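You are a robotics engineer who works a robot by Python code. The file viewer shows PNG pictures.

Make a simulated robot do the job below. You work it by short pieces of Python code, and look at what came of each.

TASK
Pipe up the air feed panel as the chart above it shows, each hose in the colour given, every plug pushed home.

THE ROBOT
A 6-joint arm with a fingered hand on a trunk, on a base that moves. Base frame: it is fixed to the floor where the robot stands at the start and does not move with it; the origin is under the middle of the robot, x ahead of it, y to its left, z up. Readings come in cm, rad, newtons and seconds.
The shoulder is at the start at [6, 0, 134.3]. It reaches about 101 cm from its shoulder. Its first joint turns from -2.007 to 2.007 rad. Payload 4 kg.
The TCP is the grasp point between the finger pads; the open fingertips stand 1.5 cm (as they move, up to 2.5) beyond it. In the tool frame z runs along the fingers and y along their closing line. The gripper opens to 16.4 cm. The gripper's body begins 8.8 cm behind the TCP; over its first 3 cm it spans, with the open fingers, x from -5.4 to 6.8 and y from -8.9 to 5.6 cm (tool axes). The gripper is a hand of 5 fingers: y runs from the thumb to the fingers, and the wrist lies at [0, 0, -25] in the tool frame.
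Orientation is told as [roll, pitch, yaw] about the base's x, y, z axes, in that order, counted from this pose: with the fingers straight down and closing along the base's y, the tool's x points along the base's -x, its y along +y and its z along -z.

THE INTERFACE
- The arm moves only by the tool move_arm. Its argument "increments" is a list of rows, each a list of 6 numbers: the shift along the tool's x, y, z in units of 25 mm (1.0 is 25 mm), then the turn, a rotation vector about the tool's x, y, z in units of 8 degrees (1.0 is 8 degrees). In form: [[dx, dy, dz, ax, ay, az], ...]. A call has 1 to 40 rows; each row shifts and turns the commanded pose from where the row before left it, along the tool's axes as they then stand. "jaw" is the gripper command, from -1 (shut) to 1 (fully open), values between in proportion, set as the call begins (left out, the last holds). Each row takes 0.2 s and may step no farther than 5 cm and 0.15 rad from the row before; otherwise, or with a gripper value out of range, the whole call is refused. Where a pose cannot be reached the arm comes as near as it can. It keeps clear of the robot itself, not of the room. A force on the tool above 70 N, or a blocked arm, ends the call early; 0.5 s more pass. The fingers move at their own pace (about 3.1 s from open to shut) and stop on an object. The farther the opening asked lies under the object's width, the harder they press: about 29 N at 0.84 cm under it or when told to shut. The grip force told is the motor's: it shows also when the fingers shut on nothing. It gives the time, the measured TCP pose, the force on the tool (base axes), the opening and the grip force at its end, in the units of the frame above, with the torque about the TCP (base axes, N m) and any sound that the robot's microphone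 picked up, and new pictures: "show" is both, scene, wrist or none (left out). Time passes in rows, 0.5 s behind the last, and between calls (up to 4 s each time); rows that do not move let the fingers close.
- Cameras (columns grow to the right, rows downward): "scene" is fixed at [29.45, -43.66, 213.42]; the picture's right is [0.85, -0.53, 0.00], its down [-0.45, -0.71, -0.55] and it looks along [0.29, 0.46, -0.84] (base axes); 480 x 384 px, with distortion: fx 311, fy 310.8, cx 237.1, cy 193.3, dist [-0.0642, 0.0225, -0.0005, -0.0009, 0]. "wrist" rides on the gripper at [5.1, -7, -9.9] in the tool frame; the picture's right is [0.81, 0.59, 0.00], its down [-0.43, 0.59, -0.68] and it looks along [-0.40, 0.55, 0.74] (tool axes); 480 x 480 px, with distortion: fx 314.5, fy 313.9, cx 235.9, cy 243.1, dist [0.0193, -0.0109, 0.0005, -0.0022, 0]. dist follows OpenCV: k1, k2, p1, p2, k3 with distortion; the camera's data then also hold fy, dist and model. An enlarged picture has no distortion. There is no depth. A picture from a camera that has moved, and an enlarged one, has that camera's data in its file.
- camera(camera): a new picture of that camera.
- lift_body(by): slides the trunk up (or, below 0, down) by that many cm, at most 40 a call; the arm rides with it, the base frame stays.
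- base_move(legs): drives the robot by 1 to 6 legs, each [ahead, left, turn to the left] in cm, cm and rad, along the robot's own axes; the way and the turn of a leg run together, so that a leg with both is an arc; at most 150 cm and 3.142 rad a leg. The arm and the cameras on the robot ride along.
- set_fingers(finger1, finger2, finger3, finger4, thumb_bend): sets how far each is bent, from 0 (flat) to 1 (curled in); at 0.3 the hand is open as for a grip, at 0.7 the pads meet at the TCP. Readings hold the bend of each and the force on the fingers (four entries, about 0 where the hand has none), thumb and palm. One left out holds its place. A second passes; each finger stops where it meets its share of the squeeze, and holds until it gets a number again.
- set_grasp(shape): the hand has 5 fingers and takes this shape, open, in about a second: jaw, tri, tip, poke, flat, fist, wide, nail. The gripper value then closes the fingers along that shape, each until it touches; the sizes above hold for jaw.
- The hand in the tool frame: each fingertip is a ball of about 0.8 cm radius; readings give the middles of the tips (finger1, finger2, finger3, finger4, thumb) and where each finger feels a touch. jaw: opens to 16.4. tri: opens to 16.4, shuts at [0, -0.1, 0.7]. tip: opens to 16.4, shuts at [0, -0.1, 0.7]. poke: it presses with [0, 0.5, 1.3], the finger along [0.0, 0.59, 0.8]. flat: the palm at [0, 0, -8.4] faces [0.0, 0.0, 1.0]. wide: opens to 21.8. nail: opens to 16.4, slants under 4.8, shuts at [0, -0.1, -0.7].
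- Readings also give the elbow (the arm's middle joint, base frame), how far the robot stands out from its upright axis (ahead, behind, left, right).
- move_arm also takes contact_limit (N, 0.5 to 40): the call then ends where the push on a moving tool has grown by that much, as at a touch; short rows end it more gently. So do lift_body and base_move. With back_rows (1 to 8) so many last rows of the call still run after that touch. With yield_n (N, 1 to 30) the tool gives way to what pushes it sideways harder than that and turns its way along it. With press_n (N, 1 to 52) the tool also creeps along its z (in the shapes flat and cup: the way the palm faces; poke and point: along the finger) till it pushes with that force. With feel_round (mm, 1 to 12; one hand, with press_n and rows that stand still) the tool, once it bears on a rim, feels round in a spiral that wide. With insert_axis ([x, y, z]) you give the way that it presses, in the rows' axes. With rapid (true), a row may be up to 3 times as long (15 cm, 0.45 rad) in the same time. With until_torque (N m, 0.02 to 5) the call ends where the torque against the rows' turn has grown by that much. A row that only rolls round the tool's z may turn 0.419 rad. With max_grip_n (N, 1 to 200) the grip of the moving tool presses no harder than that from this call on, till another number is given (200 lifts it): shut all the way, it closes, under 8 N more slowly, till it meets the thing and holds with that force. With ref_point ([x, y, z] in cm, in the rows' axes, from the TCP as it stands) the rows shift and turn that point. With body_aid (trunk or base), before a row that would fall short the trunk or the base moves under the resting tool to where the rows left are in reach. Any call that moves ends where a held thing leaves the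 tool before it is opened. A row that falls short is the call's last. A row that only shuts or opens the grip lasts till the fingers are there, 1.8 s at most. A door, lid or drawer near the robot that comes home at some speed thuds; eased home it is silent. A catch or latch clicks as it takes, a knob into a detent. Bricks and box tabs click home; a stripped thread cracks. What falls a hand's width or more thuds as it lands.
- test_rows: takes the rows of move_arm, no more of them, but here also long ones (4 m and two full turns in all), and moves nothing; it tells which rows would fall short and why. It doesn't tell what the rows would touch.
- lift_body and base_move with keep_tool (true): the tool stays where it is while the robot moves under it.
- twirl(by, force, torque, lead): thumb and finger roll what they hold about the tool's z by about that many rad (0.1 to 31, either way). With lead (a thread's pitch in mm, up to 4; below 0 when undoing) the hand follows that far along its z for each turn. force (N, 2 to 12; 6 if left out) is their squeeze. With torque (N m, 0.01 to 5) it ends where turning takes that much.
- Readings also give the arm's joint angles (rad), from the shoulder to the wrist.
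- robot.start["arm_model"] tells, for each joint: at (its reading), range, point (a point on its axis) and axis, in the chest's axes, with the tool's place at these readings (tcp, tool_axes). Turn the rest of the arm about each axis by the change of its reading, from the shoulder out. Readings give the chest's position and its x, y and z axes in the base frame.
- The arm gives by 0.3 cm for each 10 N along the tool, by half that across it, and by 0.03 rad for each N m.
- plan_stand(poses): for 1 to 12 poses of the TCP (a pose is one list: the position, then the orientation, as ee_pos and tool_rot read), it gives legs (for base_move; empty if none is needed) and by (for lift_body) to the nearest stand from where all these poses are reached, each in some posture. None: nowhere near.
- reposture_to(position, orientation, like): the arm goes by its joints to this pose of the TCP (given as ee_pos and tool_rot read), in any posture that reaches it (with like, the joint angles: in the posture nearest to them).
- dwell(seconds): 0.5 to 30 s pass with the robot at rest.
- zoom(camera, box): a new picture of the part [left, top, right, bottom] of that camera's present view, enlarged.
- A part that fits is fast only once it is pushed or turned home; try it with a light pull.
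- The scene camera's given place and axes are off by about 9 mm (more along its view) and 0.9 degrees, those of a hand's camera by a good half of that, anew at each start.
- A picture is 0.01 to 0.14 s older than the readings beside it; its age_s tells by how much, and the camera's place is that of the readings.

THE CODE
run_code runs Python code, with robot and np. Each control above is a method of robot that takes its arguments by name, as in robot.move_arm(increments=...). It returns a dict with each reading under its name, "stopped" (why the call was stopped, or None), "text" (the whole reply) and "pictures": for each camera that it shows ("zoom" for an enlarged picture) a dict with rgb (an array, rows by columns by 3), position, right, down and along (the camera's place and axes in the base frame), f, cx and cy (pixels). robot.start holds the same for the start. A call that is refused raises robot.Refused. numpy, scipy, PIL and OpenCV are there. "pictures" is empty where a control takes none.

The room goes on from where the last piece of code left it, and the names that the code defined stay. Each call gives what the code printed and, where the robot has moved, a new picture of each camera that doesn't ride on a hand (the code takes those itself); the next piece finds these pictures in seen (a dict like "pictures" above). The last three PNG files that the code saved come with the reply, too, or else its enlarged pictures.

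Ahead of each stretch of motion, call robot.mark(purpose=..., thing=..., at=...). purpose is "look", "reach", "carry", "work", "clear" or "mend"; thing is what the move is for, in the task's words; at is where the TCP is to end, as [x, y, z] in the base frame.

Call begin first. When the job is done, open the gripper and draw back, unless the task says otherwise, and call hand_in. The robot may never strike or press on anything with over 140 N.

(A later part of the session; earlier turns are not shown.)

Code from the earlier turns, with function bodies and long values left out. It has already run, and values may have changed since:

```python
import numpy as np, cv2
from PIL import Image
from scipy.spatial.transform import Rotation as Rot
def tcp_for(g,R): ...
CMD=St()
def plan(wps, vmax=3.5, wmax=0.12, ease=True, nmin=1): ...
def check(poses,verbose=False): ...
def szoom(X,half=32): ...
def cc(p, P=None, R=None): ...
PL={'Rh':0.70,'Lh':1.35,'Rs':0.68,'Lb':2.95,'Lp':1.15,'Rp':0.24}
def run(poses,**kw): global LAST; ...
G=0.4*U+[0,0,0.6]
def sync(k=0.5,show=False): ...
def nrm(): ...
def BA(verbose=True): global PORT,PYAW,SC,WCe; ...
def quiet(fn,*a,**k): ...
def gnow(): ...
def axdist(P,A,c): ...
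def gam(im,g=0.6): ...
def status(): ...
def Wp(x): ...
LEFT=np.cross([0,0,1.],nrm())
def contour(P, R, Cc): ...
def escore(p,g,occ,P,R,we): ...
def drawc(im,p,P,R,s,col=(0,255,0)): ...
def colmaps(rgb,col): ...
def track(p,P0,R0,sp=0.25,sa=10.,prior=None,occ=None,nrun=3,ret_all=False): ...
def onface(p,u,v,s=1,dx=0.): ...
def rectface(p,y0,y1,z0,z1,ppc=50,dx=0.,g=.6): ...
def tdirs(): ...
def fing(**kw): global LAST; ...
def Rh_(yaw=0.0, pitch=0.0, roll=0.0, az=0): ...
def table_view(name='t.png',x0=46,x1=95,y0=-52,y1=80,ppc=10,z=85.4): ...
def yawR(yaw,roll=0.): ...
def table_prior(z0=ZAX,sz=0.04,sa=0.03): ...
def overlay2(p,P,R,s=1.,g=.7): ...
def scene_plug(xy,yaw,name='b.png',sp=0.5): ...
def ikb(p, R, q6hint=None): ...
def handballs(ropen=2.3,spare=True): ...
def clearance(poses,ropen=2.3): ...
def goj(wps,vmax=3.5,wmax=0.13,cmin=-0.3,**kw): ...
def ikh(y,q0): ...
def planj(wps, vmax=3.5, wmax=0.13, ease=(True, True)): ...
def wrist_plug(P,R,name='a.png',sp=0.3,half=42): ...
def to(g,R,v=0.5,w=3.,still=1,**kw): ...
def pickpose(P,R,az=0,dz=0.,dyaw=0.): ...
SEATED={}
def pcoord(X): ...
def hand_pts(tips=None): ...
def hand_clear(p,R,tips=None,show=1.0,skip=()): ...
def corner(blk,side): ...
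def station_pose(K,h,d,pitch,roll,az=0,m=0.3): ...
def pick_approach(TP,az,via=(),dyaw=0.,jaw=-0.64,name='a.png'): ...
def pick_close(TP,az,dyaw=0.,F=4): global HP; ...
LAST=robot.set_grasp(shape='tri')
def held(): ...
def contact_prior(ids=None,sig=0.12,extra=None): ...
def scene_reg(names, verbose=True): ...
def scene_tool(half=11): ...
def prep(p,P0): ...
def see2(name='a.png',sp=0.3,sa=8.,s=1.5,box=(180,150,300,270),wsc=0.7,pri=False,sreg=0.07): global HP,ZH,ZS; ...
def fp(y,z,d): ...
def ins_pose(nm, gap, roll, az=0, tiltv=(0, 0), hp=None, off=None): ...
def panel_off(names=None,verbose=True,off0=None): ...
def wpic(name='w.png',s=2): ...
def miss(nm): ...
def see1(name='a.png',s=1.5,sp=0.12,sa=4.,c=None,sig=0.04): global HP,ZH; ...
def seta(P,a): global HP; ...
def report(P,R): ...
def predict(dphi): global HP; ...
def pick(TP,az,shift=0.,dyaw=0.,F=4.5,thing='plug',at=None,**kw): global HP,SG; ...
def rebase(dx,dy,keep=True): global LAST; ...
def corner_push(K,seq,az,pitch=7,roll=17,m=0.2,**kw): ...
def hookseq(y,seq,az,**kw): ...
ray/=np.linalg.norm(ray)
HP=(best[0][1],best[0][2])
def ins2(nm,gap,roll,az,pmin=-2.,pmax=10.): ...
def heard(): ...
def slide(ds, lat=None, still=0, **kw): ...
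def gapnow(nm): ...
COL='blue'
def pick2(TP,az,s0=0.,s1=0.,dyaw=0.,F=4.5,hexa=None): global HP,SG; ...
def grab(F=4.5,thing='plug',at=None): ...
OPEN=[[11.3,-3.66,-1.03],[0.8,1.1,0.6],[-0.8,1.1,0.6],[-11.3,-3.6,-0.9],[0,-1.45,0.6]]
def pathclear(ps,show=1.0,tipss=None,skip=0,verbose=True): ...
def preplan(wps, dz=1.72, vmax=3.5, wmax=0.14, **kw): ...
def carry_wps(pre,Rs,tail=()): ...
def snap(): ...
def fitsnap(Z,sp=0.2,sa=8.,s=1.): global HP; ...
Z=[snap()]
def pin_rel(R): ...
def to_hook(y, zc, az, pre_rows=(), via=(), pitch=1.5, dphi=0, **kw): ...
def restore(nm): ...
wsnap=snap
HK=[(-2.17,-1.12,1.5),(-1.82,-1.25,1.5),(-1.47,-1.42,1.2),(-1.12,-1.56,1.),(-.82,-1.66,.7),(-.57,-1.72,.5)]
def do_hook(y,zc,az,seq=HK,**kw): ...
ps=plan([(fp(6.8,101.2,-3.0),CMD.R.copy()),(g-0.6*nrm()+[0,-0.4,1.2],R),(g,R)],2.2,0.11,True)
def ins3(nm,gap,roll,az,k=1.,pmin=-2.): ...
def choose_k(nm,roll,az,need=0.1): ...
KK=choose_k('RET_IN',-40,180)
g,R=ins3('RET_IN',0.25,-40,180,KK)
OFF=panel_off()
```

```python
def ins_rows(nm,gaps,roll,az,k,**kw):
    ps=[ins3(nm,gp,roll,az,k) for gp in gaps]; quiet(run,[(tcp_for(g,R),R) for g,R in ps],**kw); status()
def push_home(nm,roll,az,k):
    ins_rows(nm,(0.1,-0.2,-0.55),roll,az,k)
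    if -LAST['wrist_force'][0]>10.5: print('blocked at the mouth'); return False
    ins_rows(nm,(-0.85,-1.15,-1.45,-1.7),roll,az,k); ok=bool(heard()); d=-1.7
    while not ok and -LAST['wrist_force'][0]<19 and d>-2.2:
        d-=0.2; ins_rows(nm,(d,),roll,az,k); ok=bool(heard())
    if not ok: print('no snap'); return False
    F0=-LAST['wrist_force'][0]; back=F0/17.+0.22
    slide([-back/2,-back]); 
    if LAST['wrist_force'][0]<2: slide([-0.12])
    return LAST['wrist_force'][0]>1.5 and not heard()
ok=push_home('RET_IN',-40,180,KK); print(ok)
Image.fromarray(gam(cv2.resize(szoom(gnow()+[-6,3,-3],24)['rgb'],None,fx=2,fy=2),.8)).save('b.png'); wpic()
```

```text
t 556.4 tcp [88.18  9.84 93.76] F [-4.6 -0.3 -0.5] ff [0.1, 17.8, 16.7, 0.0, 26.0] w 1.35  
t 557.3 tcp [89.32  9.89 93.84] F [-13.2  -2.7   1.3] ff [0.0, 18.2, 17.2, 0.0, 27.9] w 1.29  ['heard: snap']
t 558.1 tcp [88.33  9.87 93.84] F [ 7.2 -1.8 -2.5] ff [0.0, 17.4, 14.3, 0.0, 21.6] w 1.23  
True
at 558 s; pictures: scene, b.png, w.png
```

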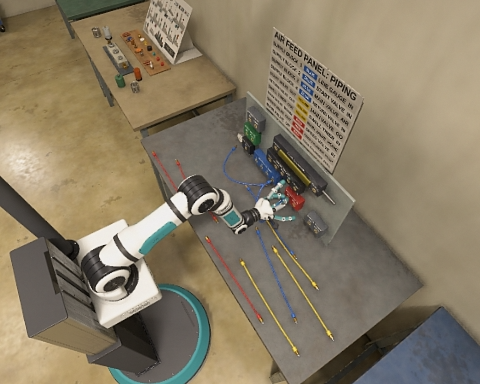

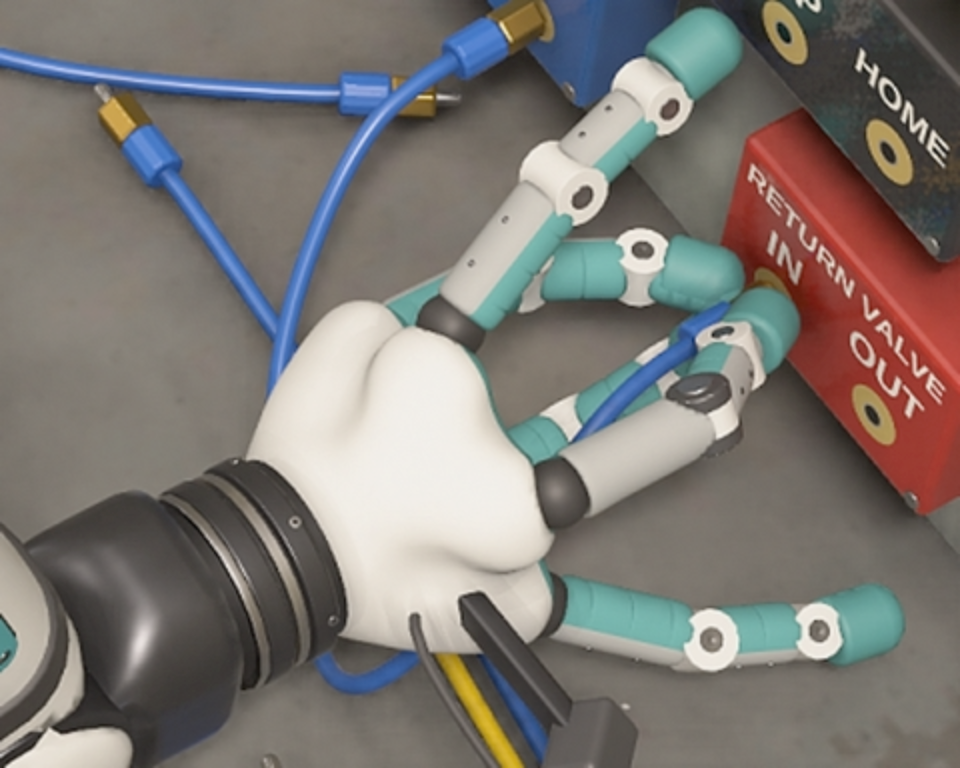

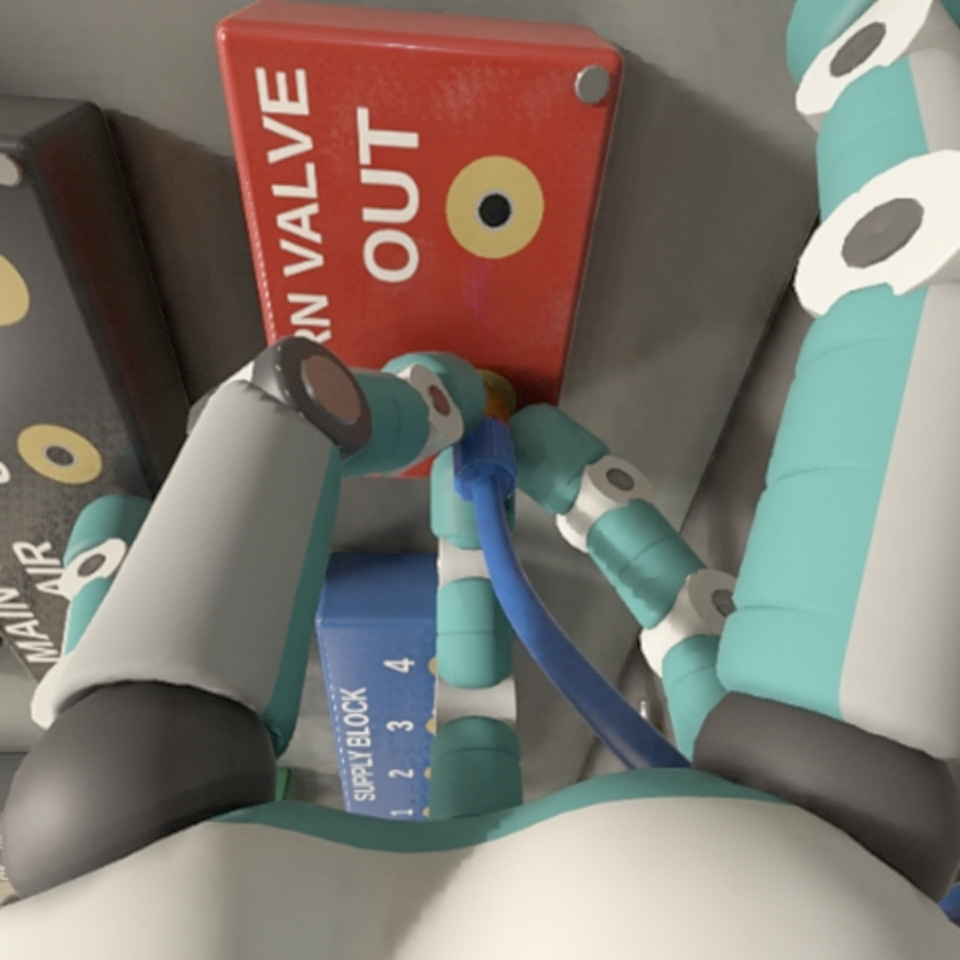

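```python
def pitchR(R,deg): return Rot.from_rotvec(np.radians(deg)*LEFT).as_matrix()@R
def release(nm,az,alpha=15,jaw=-0.6,steps=((2.4,0.6,6),(5,2.0,14),(7.5,4.5,22)),cl=3.0):
    SEATED[nm]=COL; al=np.radians(alpha); sg=1 if az==180 else -1
    u=-CMD.R@np.array([sg*np.cos(al),np.sin(al),0]); u-=nrm()*(u@nrm()); u/=np.linalg.norm(u)
    robot.mark(purpose='clear',thing=COL+' hose plug',at=list(map(float,CMD.p+steps[-1][0]*u-steps[-1][1]*nrm())))
    slide([0.2],still=2,jaw=jaw)
    while LAST['grip_width']<16.4*(1+jaw)/2-0.7: slide([0.],still=0)
    g0=gnow(); R0=CMD.R.copy(); wps=[(g0+s*u-b*nrm(),pitchR(R0,p)) for s,b,p in steps]
    ps=plan(wps,1.3,0.08,True); print('u',u.round(2)); c=pathclear(ps,0.6,(None,))
    if quiet(check,ps)<0.02 or c<-0.05: raise RuntimeError('retreat not clear')
    quiet(run,ps,**({'contact_limit':cl} if cl else {})); status()
release('RET_IN',180)
Image.fromarray(gam(cv2.resize(szoom(gnow()+[-4,3,-8],28)['rgb'],None,fx=2,fy=2),.8)).save('b.png'); wpic()
```

```text
t 559.9 tcp [88.53  9.88 93.84] F [ 0.  -0.4 -0.6] ff [0.0, 0.1, 0.0, 0.0, 0.0] w 3.33  
u [-0.01  0.42  0.91]
clear {'f2-plug RET_IN': (0.17, 1), 'th-RETURN': (0.44, 0), 'f3-RETURN': (0.49, 0)}
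t 564.0 tcp [ 83.99  12.99 100.88] F [ 0.   0.1 -0.7] ff [0.0, 0.0, 0.0, 0.1, 0.0] w 3.33
at 564 s; pictures: scene, b.png, w.png
```

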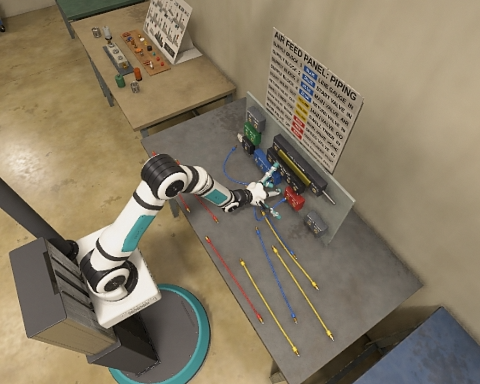

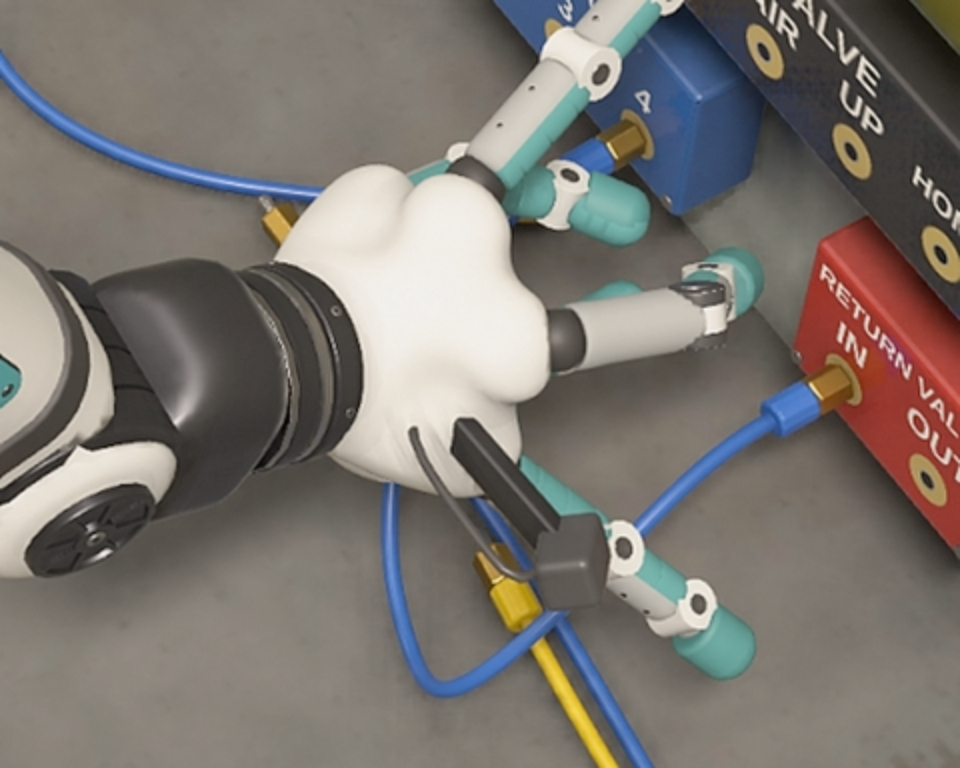

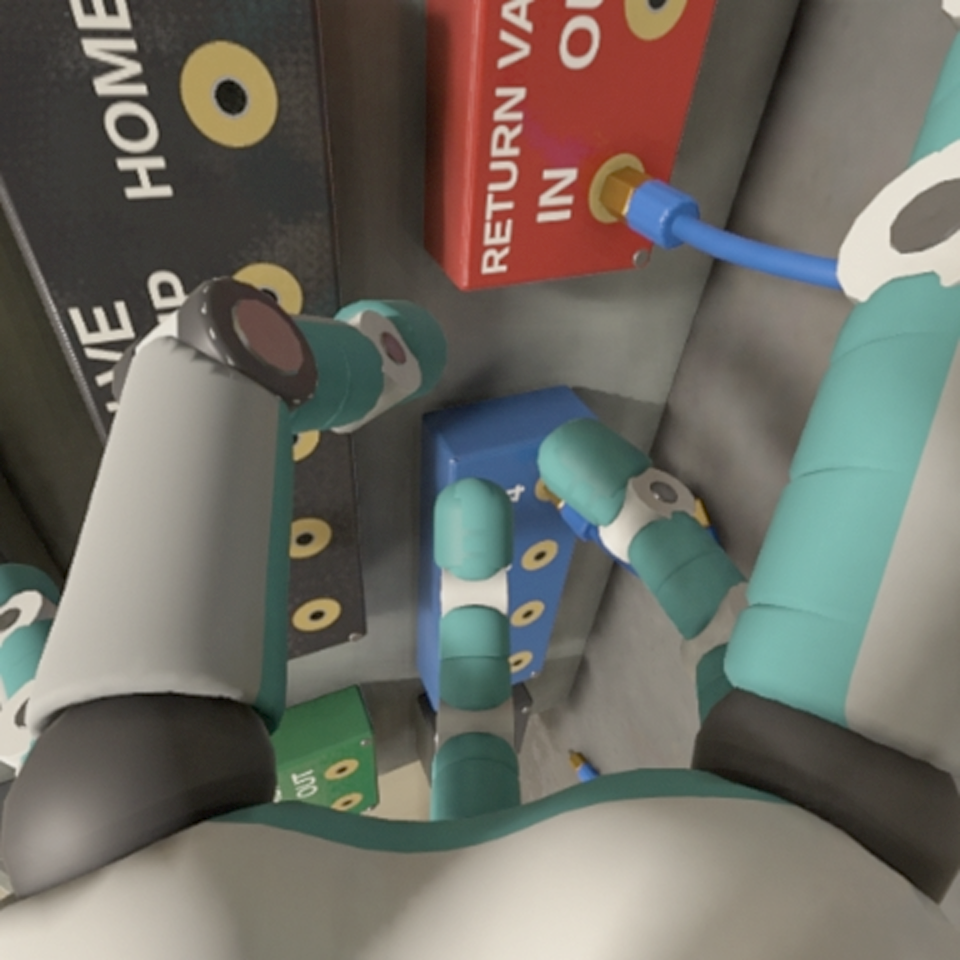

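```python
COL='yellow'
TP=scene_plug((78.8,-28.8),-90)
im=table_view('t.png')
g,R=pickpose(*TP,180,2.6)
wps=[(np.array([80.5,6,104.]),0.15),(np.array([78,-14,101.]),0.65),(g+[0,1.5,3.5],0.97),(g,R)]
ps,m,c1,c2=planj(wps,4.0,0.14); c=pathclear(ps,2,(None,))
for p,R_ in ps[::2]: print((p+R_@G).round(1),'f1',(p+R_@np.array(OPEN[0])).round(1))
```

```text
scene plug [ 78.77 -28.99  85.73] yaw -89.0 score 50.5
rows 21 margin 17 end q [ 26.  74.  42.  -0.  64. -27.] table 6.1 2.5 face 2.2 14.4
clear {'f4-BARREL': (1.24, 0)}
[ 84.   12.  101.3] f1 [79.6  2.3 95.8]
[ 81.1   7.6 103.7] f1 [75.1 -0.4 97.3]
[ 79.9   3.  103.9] f1 [72.  -2.7 97. ]
[ 79.1  -1.3 103.6] f1 [69.7 -4.4 96.9]
[ 78.5  -5.5 102.9] f1 [68.1 -5.7 97. ]
[ 78.1  -9.6 102.1] f1 [67.5 -7.  97.4]
[ 78.  -13.7 101.1] f1 [67.8 -8.4 97.9]
[ 78.2 -17.9  99.3] f1 [ 69.3 -10.1  98. ]
[ 78.5 -22.1  96.3] f1 [ 71.7 -12.3  96.6]
[ 78.7 -25.8  92.2] f1 [ 74.1 -14.9  93.6]
[ 78.7 -27.4  88.5] f1 [ 75.1 -16.2  90.1]
at 564 s; pictures: b.png, t.png
```

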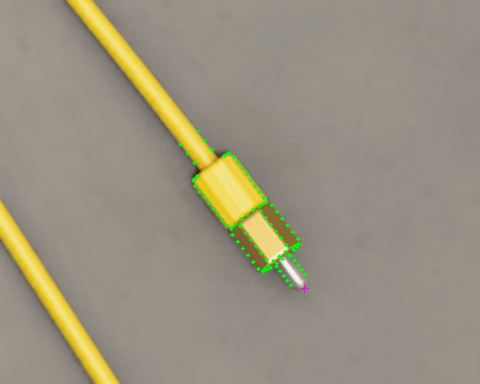

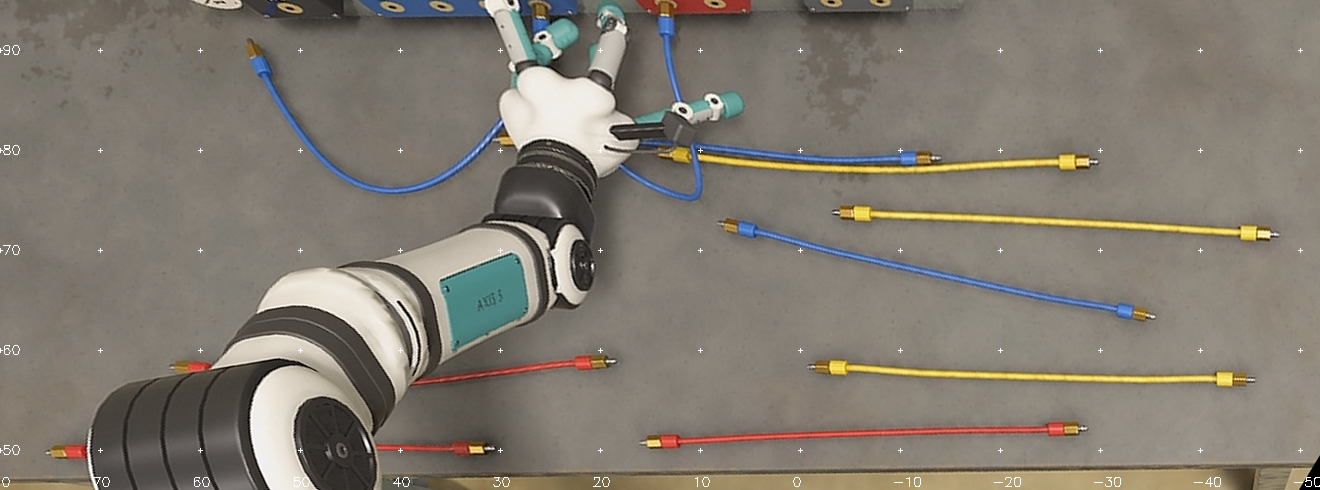

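```python
robot.mark(purpose='reach',thing='yellow hose, first plug',at=list(map(float,tcp_for(g-[0,0,2.6],R))))
quiet(run,ps,jaw=-0.66); status(); sync(0.6)
TP=wrist_plug(*TP)
pick2(TP,180)
K=corner('DWELL','L')+OFF; pre,Rs=station_pose(K,0.8,-2.6,7,17,180,m=0.2)
RH=Rh_(yaw=-35,pitch=8,roll=0,az=180)
wps=carry_wps(pre,Rs,[(np.array([78.5,-25.5,101.]),0.75),(np.array([79.5,-30,116.]),0.95),(np.array([81,-34,129.5]),RH),(np.array([82,-20,115.]),0.5),(np.array([84.5,-5,101.5]),0.95)])
CARRY,m,_,_=planj(wps,4.3,0.14); pathclear(CARRY,1.5,skip=3)
for p,R_ in CARRY[::2]: print((p+R_@G).round(1),'pin dir',(-R_[:,0]).round(2),'f1',(p+R_@np.array(OPEN[0])).round(1))
```

```text
t 568.8 tcp [ 78.94 -27.44  89.1 ] F [0.8 0.  0.8] ff [0.0, 0.0, 0.1, 0.1, 0.0] w 2.77  
wrist plug [ 78.51 -29.    85.75] d [-0.25 -0.01  0.03] yaw -88.5 score 32.0 meas-cmd [-0.06 -0.03 -0.07]
touch at 85.88 [0.0, 0.6, 1.0, 0.1, 1.2, 0.1] [0.1, 0.1, 3.5]     f2 [1.36 1.68 0.63]>[-0.42  0.11  0.86] | f3 [-1.29  1.69  0.62]>[ 0.03 -0.07  0.97] | th [-0.02 -2.19  0.64]>[-0.07 -0.12  0.86]
rows 35 margin 17 end q [   9.   55.  103.  -11.  -61. -103.] table 1.2 4.5 face 4.6 1.1
clear {}
[ 78.5 -27.5  87.2] pin dir [ 0.03 -1.    0.  ] f1 [ 74.6 -16.3  88.8]
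[ 78.5 -27.   89.7] pin dir [ 0.14 -0.99  0.07] f1 [ 73.3 -16.3  90.1]
[ 78.4 -26.2  91.5] pin dir [ 0.26 -0.94  0.21] f1 [ 71.9 -16.4  89.7]
[ 78.4 -25.5  93.2] pin dir [ 0.33 -0.87  0.37] f1 [ 71.1 -17.   89.2]
[ 78.4 -25.1  94.8] pin dir [ 0.35 -0.75  0.55] f1 [ 70.9 -18.1  88.6]
[ 78.4 -25.2  97.2] pin dir [ 0.34 -0.6   0.72] f1 [ 71.3 -20.3  89.1]
[ 78.5 -25.5 100.8] pin dir [ 0.3  -0.42  0.86] f1 [ 71.9 -22.7  91.3]
[ 78.8 -26.9 106.7] pin dir [ 0.24 -0.26  0.94] f1 [ 72.9 -26.1  96.4]
[ 79.4 -29.5 114.2] pin dir [ 0.18 -0.14  0.97] f1 [ 74.1 -29.9 103.5]
[ 80.1 -31.9 122.3] pin dir [ 0.14 -0.1   0.99] f1 [ 75.2 -32.7 111.4]
[ 80.9 -33.9 129.1] pin dir [ 0.12 -0.08  0.99] f1 [ 76.2 -34.9 118.2]
[ 81.3 -32.3 127.7] pin dir [ 0.13 -0.05  0.99] f1 [ 76.6 -33.8 116.8]
[ 81.6 -26.6 121.7] pin dir [0.17 0.05 0.98] f1 [ 76.7 -29.5 111.2]
[ 82.  -20.4 115.4] pin dir [0.18 0.14 0.97] f1 [ 77.2 -24.6 105.3]
[ 82.5 -14.9 110.2] pin dir [0.17 0.2  0.96] f1 [ 78.2 -20.  100.3]
[ 83.2  -9.2 105.2] pin dir [0.15 0.25 0.96] f1 [ 79.6 -15.1  95.5]
[ 84.7  -4.8 101.3] pin dir [0.12 0.27 0.95] f1 [ 81.7 -11.1  91.7]
[88.1 -3.1 99.9] pin dir [0.11 0.29 0.95] f1 [85.4 -9.8 90.4]
at 570 s; pictures: scene, a.png
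```

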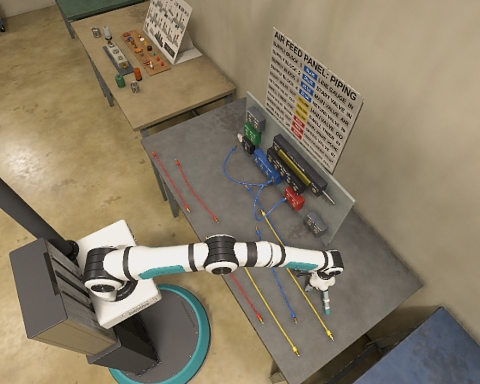

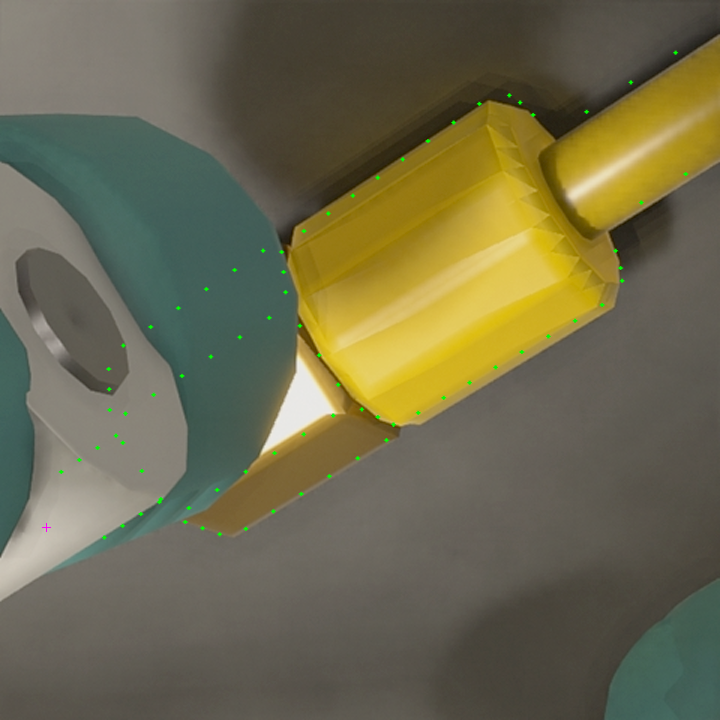

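```python
def grab2(F=6.5,sh=0.,at=None):
    global CARRY,Z
    s_=sh*CMD.R[:,1]; CARRY=[(p+s_*max(0,1-i/8),R_) for i,(p,R_) in enumerate(CARRY)]; dz=-0.06 if LAST['wrist_force'][2]<2.5 else -0.0
    quiet(run,[(CMD.p+s_*s+[0,0,dz],CMD.R.copy()) for s in (0.5,1,1)],jaw=-0.88,max_grip_n=F); status(); tdirs(); Z=[wsnap()]
    ff=LAST['finger forces']
    if not(min(ff[1],ff[2],ff[4])>0.6 and 1.25<LAST['grip_width']<1.95): print('odd pinch'); return False
    robot.mark(purpose='carry',thing=COL+' hose plug',at=list(map(float,CARRY[-1][0])))
    quiet(run,CARRY); status(); tdirs(); Z.append(wsnap()); return held()
if grab2():
    sync(0.5); OFF=panel_off()
Image.fromarray(np.hstack([gam(z_['rgb'],.6) for z_ in Z])).save('a.png'); im=table_view('t.png')
```

```text
t 571.4 tcp [ 78.67 -27.45  86.5 ] F [-0.3  0.1  3.3] ff [0.0, 2.6, 2.4, 0.0, 6.0] w 1.57  
    f2 [0.69 1.11 0.5 ]>[-0.06 -0.38  0.02] | f3 [-0.67  1.07  0.51]>[ 0.12 -0.4   0.  ] | th [ 0.01 -1.33  0.57]>[0.03 0.37 0.27]
t 579.6 tcp [87.51 -2.92 99.9 ] F [ 0.7 -0.2 -0.1] ff [0.0, 2.9, 2.9, 0.0, 5.9] w 1.48  
    f2 [0.87 1.19 0.48]>[ 0.04 -0.61  0.26] | f3 [-0.8   1.02  0.62]>[-0.01 -0.37  0.01] | th [ 0.01 -1.33  0.57]>[-0.05  0.56 -0.09]
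RET_OUT [-0.15 -0.26  0.12] 100% | DW_IN [-0.05 -0.16  0.15] 100% => off [-0.06 -0.17  0.13] sd [0.08 0.06 0.04]
at 580 s; pictures: scene, a.png, t.png
```

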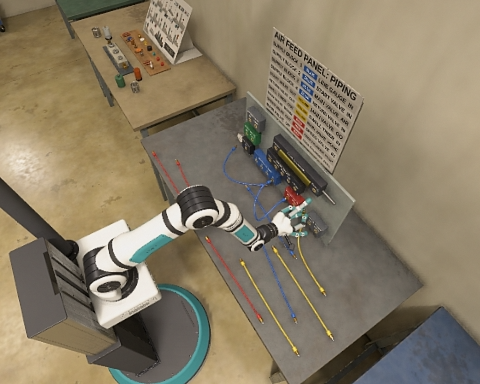

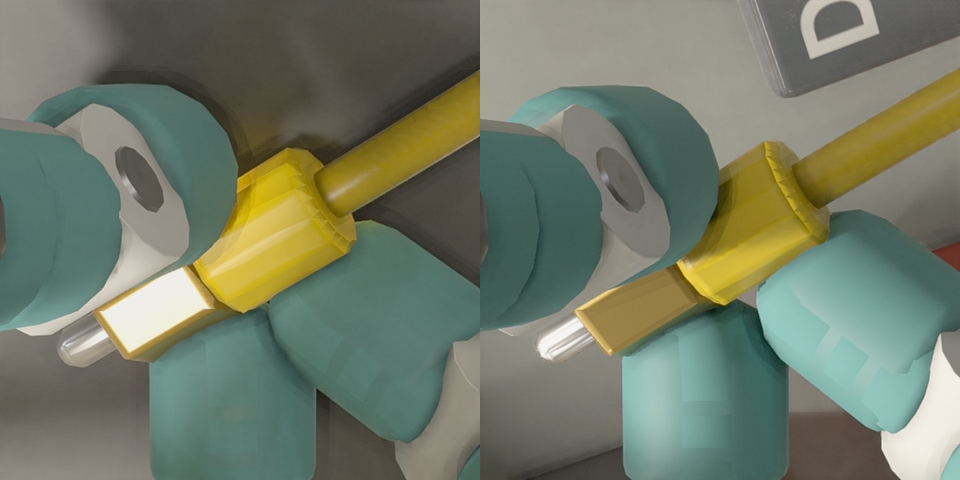

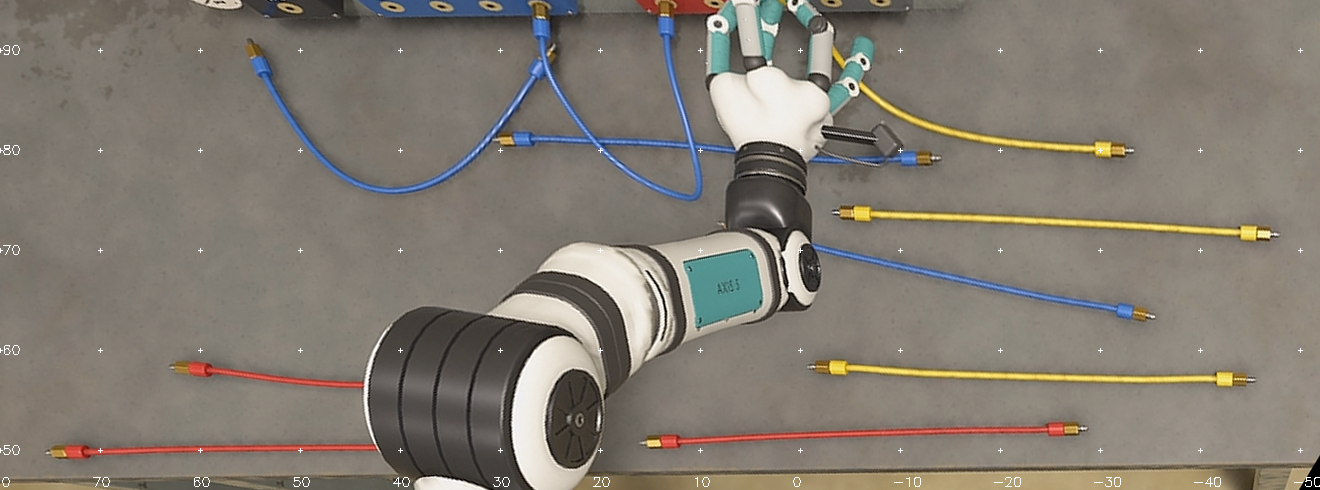

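```python
K=corner('DWELL','L')+OFF+[0,-0.03,-0.03]
robot.mark(purpose='work',thing='yellow hose plug',at=[90.6,-3,99.4])
corner_push(K,[(.75,-1.7),(.72,-1.1),(.7,-.75),(.76,-.5),(.82,-.3),(.9,-.1),(.96,.07)],180,pitch=7.7)
predict(30); im=see2('a.png',s=1.2)
```

```text
t 582.0 tcp [90.19 -3.02 99.63] F [-0.5 -0.1  1.1] ff [0.0, 2.0, 1.9, 0.0, 4.1] w 1.19  
    f2 [0.85 0.88 0.49]>[-0.12 -0.34 -0.07] | f3 [-0.76  0.99  0.57]>[-0.07 -0.47  0.72] | th [-0.04 -1.18  0.55]>[ 0.1   0.38 -0.02]
scores [55.3, 50.9] sreg [-0.06 -0.05] P [-1.14 -0.46  1.58] a [-0.739 -0.048  0.672] phi 42.3 e 0.00 hexahead 1.55 | f2(n0.53 d1.34 F2.0) f3(n-0.49 d1.49 F1.9) th(n-0.02 d0.79 F4.1)
at 582 s; pictures: scene, a.png
```

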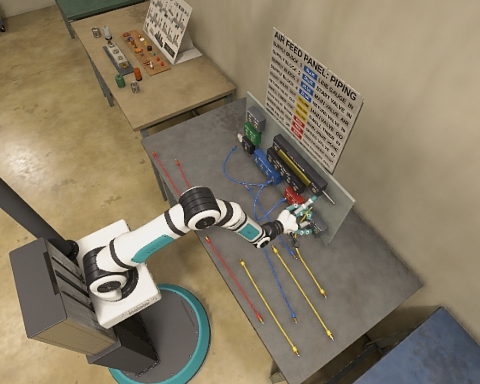

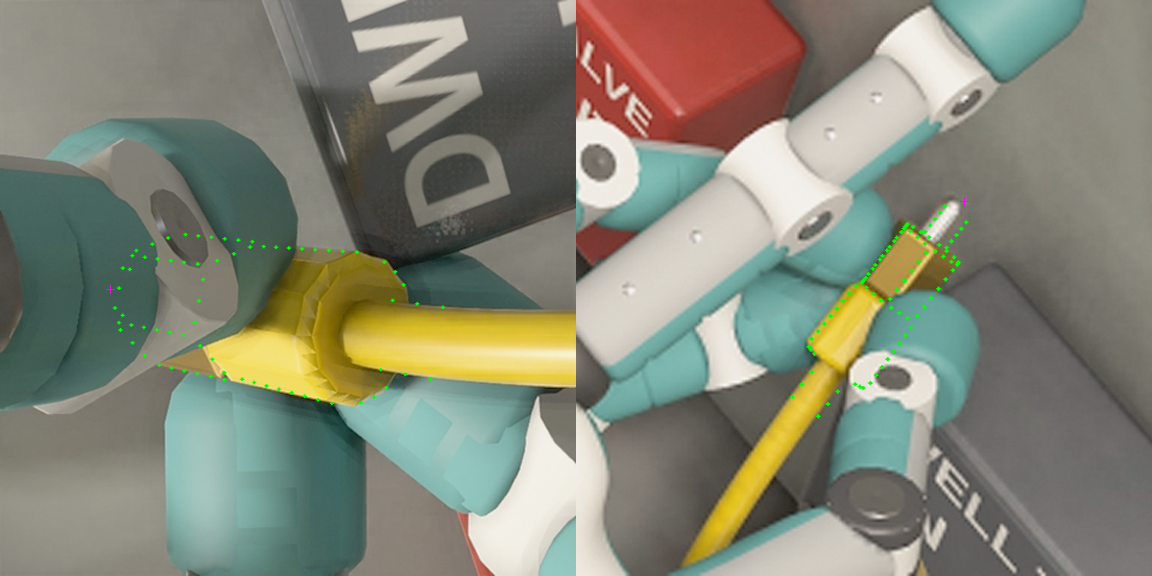

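```python
HK=[(-2.17,-1.12,1.5),(-1.82,-1.27,1.5),(-1.47,-1.44,1.2),(-1.12,-1.58,1.),(-.75,-1.7,.7),(-.42,-1.76,.5)]
def hook_seq(extra=0.):
    # start from where the hand stands and follow the pin's arc
    z0=gnow()[2]-OFF[2]; d0=(gnow()-fp(gnow()[1]-OFF[1],z0,0))@nrm(); return z0,d0
to_hook(6.8,102.12,180,via=[(3.5,99.7,-2.1)],jaw=-0.93,max_grip_n=7)
OFF=panel_off(); Z=[wsnap()]; z0,d0=hook_seq(); print(z0,d0)
if held():
    seq=[(z,min(d,d0),p) for z,d,p in HK if 102.12+z>z0+0.15]
    do_hook(6.8,102.12,180,seq,jaw=-1,max_grip_n=7)
    seta((-0.03,-0.15,1.9),(-0.0,0,1)); im=see1(None,s=1,c=np.array([0,-0.15,0.52]),sig=0.08); report(*HP)
    Image.fromarray(np.hstack([gam(Z[0]['rgb'],.6),im])).save('a.png')
```

```text
clear {}
hook start z 99.69 d -1.28, pin up 1.83 fwd 1.68
t 584.0 tcp [88.6   6.81 99.84] F [-0.9 -0.9 -0.2] ff [0.0, 2.8, 2.9, 0.0, 4.1] w 1.32  
    f2 [0.8  1.01 0.6 ]>[-0.19 -0.43 -0.14] | f3 [-0.72  0.91  0.45]>[ 0.2  -0.33  0.45] | th [-0.04 -1.18  0.55]>[ 0.07  0.47 -0.04]
DOWN [-0.05 -0.44  0.16] 96% | AIR [-0.07 -0.44  0.14] 83% | RET_OUT [ 0.04 -0.26  0.21] 100% => off [ 0.03 -0.28  0.21] sd [0.05 0.04 0.03]
99.60762389081258 -1.3639653279241586
t 585.6 tcp [ 88.2    6.69 101.92] F [-0.5  0.  -0.2] ff [0.0, 0.0, 0.1, 0.1, 0.0] w 1.23  
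    f2 [0.55 0.83 0.38]>None | f3 [-0.64  0.61  0.31]>None | th [-0.01 -0.67  0.26]>None
scores [4.9, 4.9, 4.8] P [-0.15 -0.49  2.02] a [-0.133 -0.213  0.968]
P [-0.15 -0.49  2.02] a [-0.133 -0.213  0.968] phi 82.2 e 0.11 hexahead 1.79 | f2(n0.47 d1.04 F0.0) f3(n-0.71 d1.02 F0.1) th(n-0.10 d0.56 F0.0)
at 586 s; pictures: scene, a.png
```

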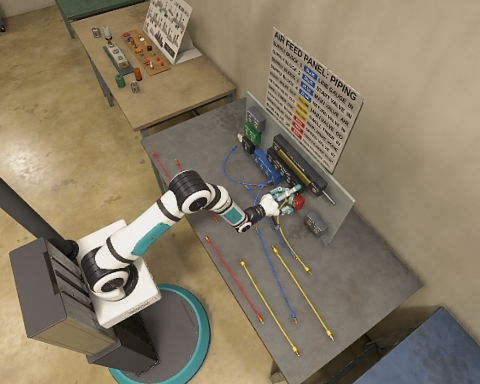

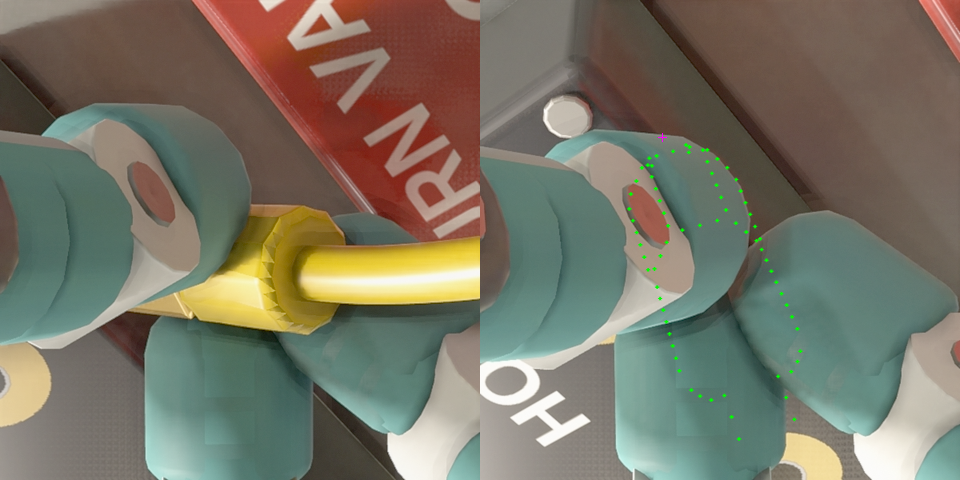

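```python
print(LAST['text']); im=table_view('t.png',x0=66,x1=98,y0=-32,y1=22,ppc=20); wpic()
Image.fromarray(gam(cv2.resize(szoom(gnow()+[-3,-4,-8],28)['rgb'],None,fx=2,fy=2),.8)).save('b.png')
```

```text
clock: 585.6
ee_pos: [88.15, 6.85, 101.87]
tool_rot: [-0.061, -1.559, 0.073]
wrist_force: [-0.5, 0.0, -0.2]
torque: [-0.02, 0.0, 0.01]
grip_width: 1.23
gripper_force: 6.3
shape: tri
bend: [0.27, 0.7, 0.71, 0.17, 0.68]
finger forces: [0.0, 0.0, 0.1, 0.1, 0.0, 0.0]
fingertips: [[8.93, -2.9, 0.45], [0.55, 0.83, 0.38], [-0.64, 0.61, 0.31], [-9.89, -3.13, 0.02], [-0.01, -0.67, 0.26]]
joint angles: [-0.028, 0.97, 0.0, 1.796, 0.017, -1.185, -1.576]
elbow: [44.58, 5.52, 138.44]
joints allow a turn about the tool's z of: [4.538, -1.396]
trunk travel left (down, up): [-74.6, 24.4]
robot x, y, heading: [6.9, 4.92, 0.002]
stands out: [82.5, 31.9, 31.1, 31.3]
chest position: [7.38, 5.11, 121.79]
chest axes: [[1.0, 0.0005, -0.002], [-0.0005, 1.0, -0.0009], [0.002, 0.0009, 1.0]]
at 586 s; pictures: t.png, w.png, b.png
```

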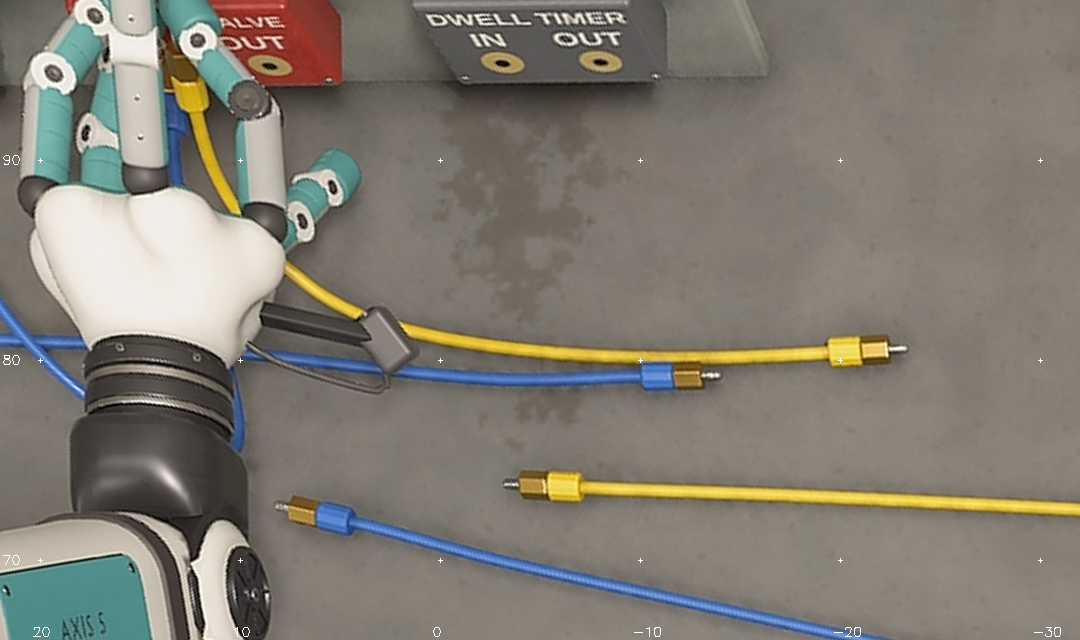

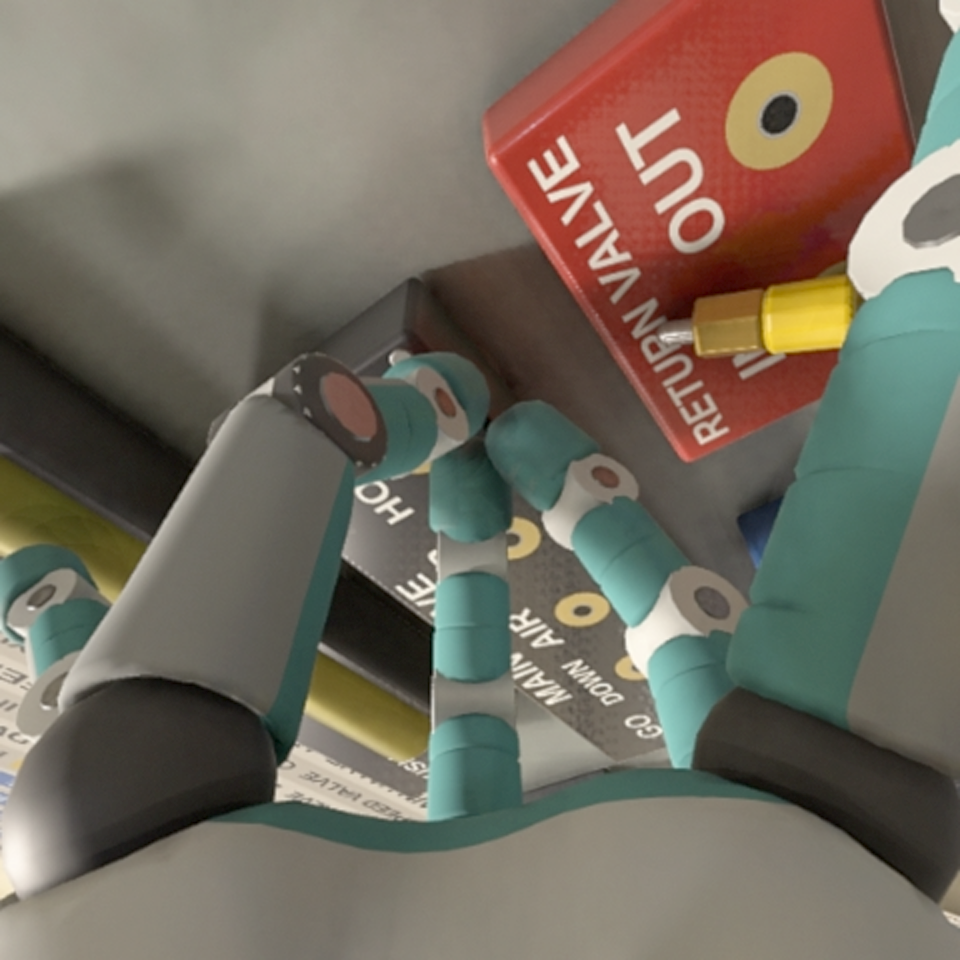

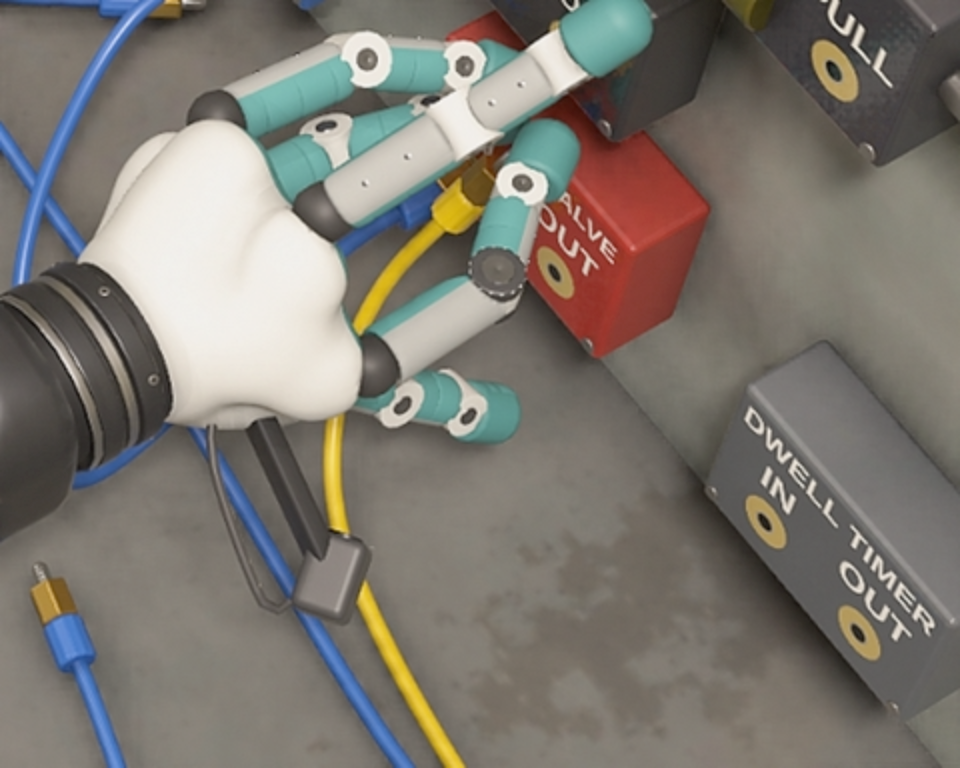

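```python
pc=cc(robot.camera(camera='wrist')['pictures']['wrist']); zw=cc(robot.zoom(camera='wrist',box=[320,100,460,240])['pictures']['zoom'])
o_,d_=ray(pc,330,166.5); X0=PORT['RET_IN']+OFF; tip=o_+d_*((X0-0.25*nrm()-o_)@nrm())/(d_@nrm()); print('tip',tip)
o2,d2=ray(pc,428,156); cands=[]
for t_ in np.arange(9,18,0.05):
    X=o2+t_*d2/np.linalg.norm(d2)
    if abs(np.linalg.norm(X-tip)-3.9)<0.02: cands.append(X)
print(cands)
a_=(tip-cands[0])/np.linalg.norm(tip-cands[0]); R0_=Rot.from_rotvec(np.cross([1,0,0],a_)/np.linalg.norm(np.cross([1,0,0],a_))*np.arccos(a_[0])).as_matrix()
s_,Pw,Rw=track(zw,tip-a_,R0_,0.2,8); print(s_,Pw,Rw[:,0],'pinch',Pw-1.5*Rw[:,0])
zs=szoom(Pw,12); Image.fromarray(np.hstack([overlay2(zw,Pw,Rw,1.2)[:576],overlay2(zs,Pw,Rw,1.5)])).save('a.png')
```

```text
tip [90.325  7.671 97.422]
[array([88.157,  7.996, 94.185]), array([88.194,  8.028, 94.176]), array([88.232,  8.059, 94.166]), array([88.269,  8.091, 94.157]), array([89.284,  8.946, 93.907]), array([89.321,  8.977, 93.898]), array([89.359,  9.009, 93.888]), array([89.397,  9.041, 93.879])]
54.986707366055775 [89.67   7.659 96.646] [ 0.459 -0.155  0.875] pinch [88.981  7.892 95.334]
at 586 s; pictures: a.png
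```

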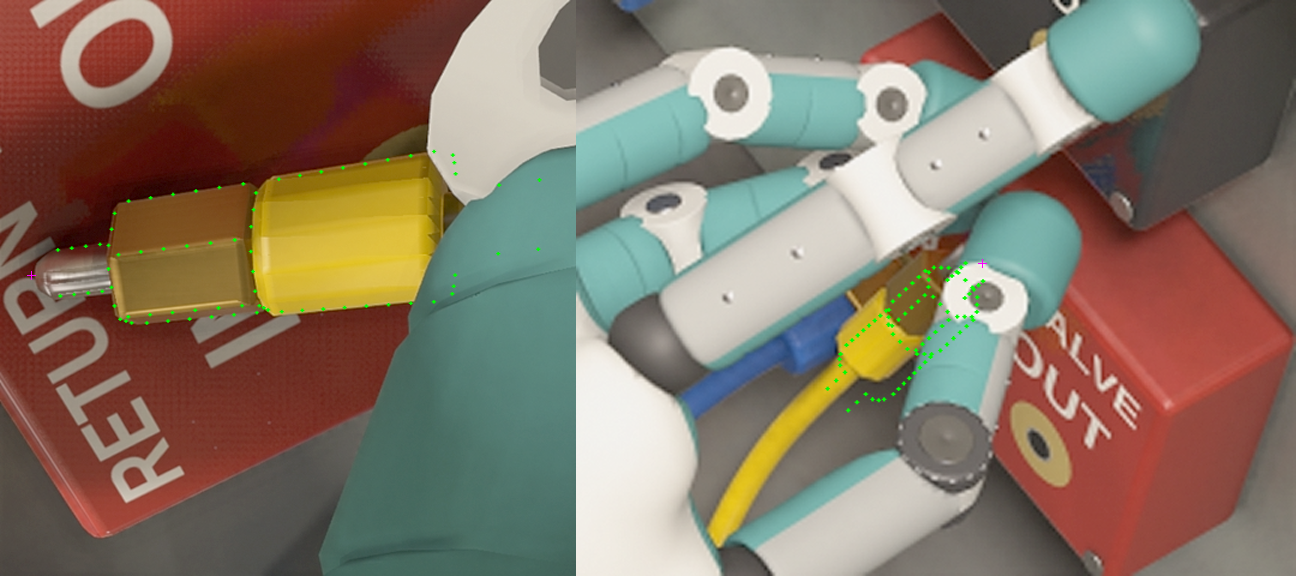

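```python
TP=scene_plug((80.5,-22.5),-89,name=None)
g,R=pickpose(*TP,180,2.6); g0=gnow()
wps=[(g0+[-3.5,0,2.0],pitchR(CMD.R,10)),(np.array([79.5,-3,104.]),0.35),(np.array([79,-14,99.]),0.8),(g+[0,1.0,3.0],0.98),(g,R)]
ps,m,c1,c2=planj(wps,4.0,0.14); c=pathclear(ps,2,(OPEN,))
for p,R_ in ps[::2]: print((p+R_@G).round(1),'f1',(p+R_@np.array(OPEN[0])).round(1))
if c>0.2 and m>0.04:
    robot.mark(purpose='mend',thing='yellow hose, other plug',at=list(map(float,tcp_for(g-[0,0,2.6],R))))
    quiet(run,ps,jaw=-0.66,max_grip_n=200); status(); sync(0.6)
    TP=wrist_plug(*TP); im=table_view('t.png',x0=66,x1=98,y0=-32,y1=22,ppc=20)
```

```text
scene plug [ 80.42 -22.53  85.75] yaw -87.5 score 50.4
rows 20 margin 16 end q [ 21.  71.  48.  -0.  62. -24.] table 5.5 2.5 face 1.7 5.0
clear {'f4-BARREL': (1.23, 0), 'f3-MAIN': (1.9, 0), 'th-MAIN': (1.94, 0)}
[ 87.8   6.5 102.6] f1 [85.6  3.  91.4]
[ 84.2   6.2 103.9] f1 [79.8  2.9 93.4]
[ 81.5   3.  104. ] f1 [75.   1.5 94.1]
[ 79.8  -1.4 104. ] f1 [71.8 -0.1 95.2]
[ 79.4  -4.8 103.8] f1 [70.5 -1.2 96.7]
[ 79.2  -7.7 102.9] f1 [70.1 -1.9 97.7]
[ 79.  -10.6 101.3] f1 [70.4 -2.9 98.2]
[ 79.  -13.7  99.2] f1 [71.5 -4.5 98. ]
[ 79.9 -17.8  95. ] f1 [74.4 -7.2 95.8]
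[ 80.4 -20.6  89.7] f1 [76.3 -9.5 91.3]
t 591.0 tcp [ 80.55 -20.97  89.1 ] F [ 0.  -0.3  0.1] ff [0.0, 0.0, 0.0, 0.0, 0.0] w 2.68  
wrist plug [ 80.31 -22.64  85.74] d [-0.11 -0.11 -0.01] yaw -85.6 score 30.8 meas-cmd [ 0.02  0.02 -0.03]
at 591 s; pictures: scene, a.png, t.png
```

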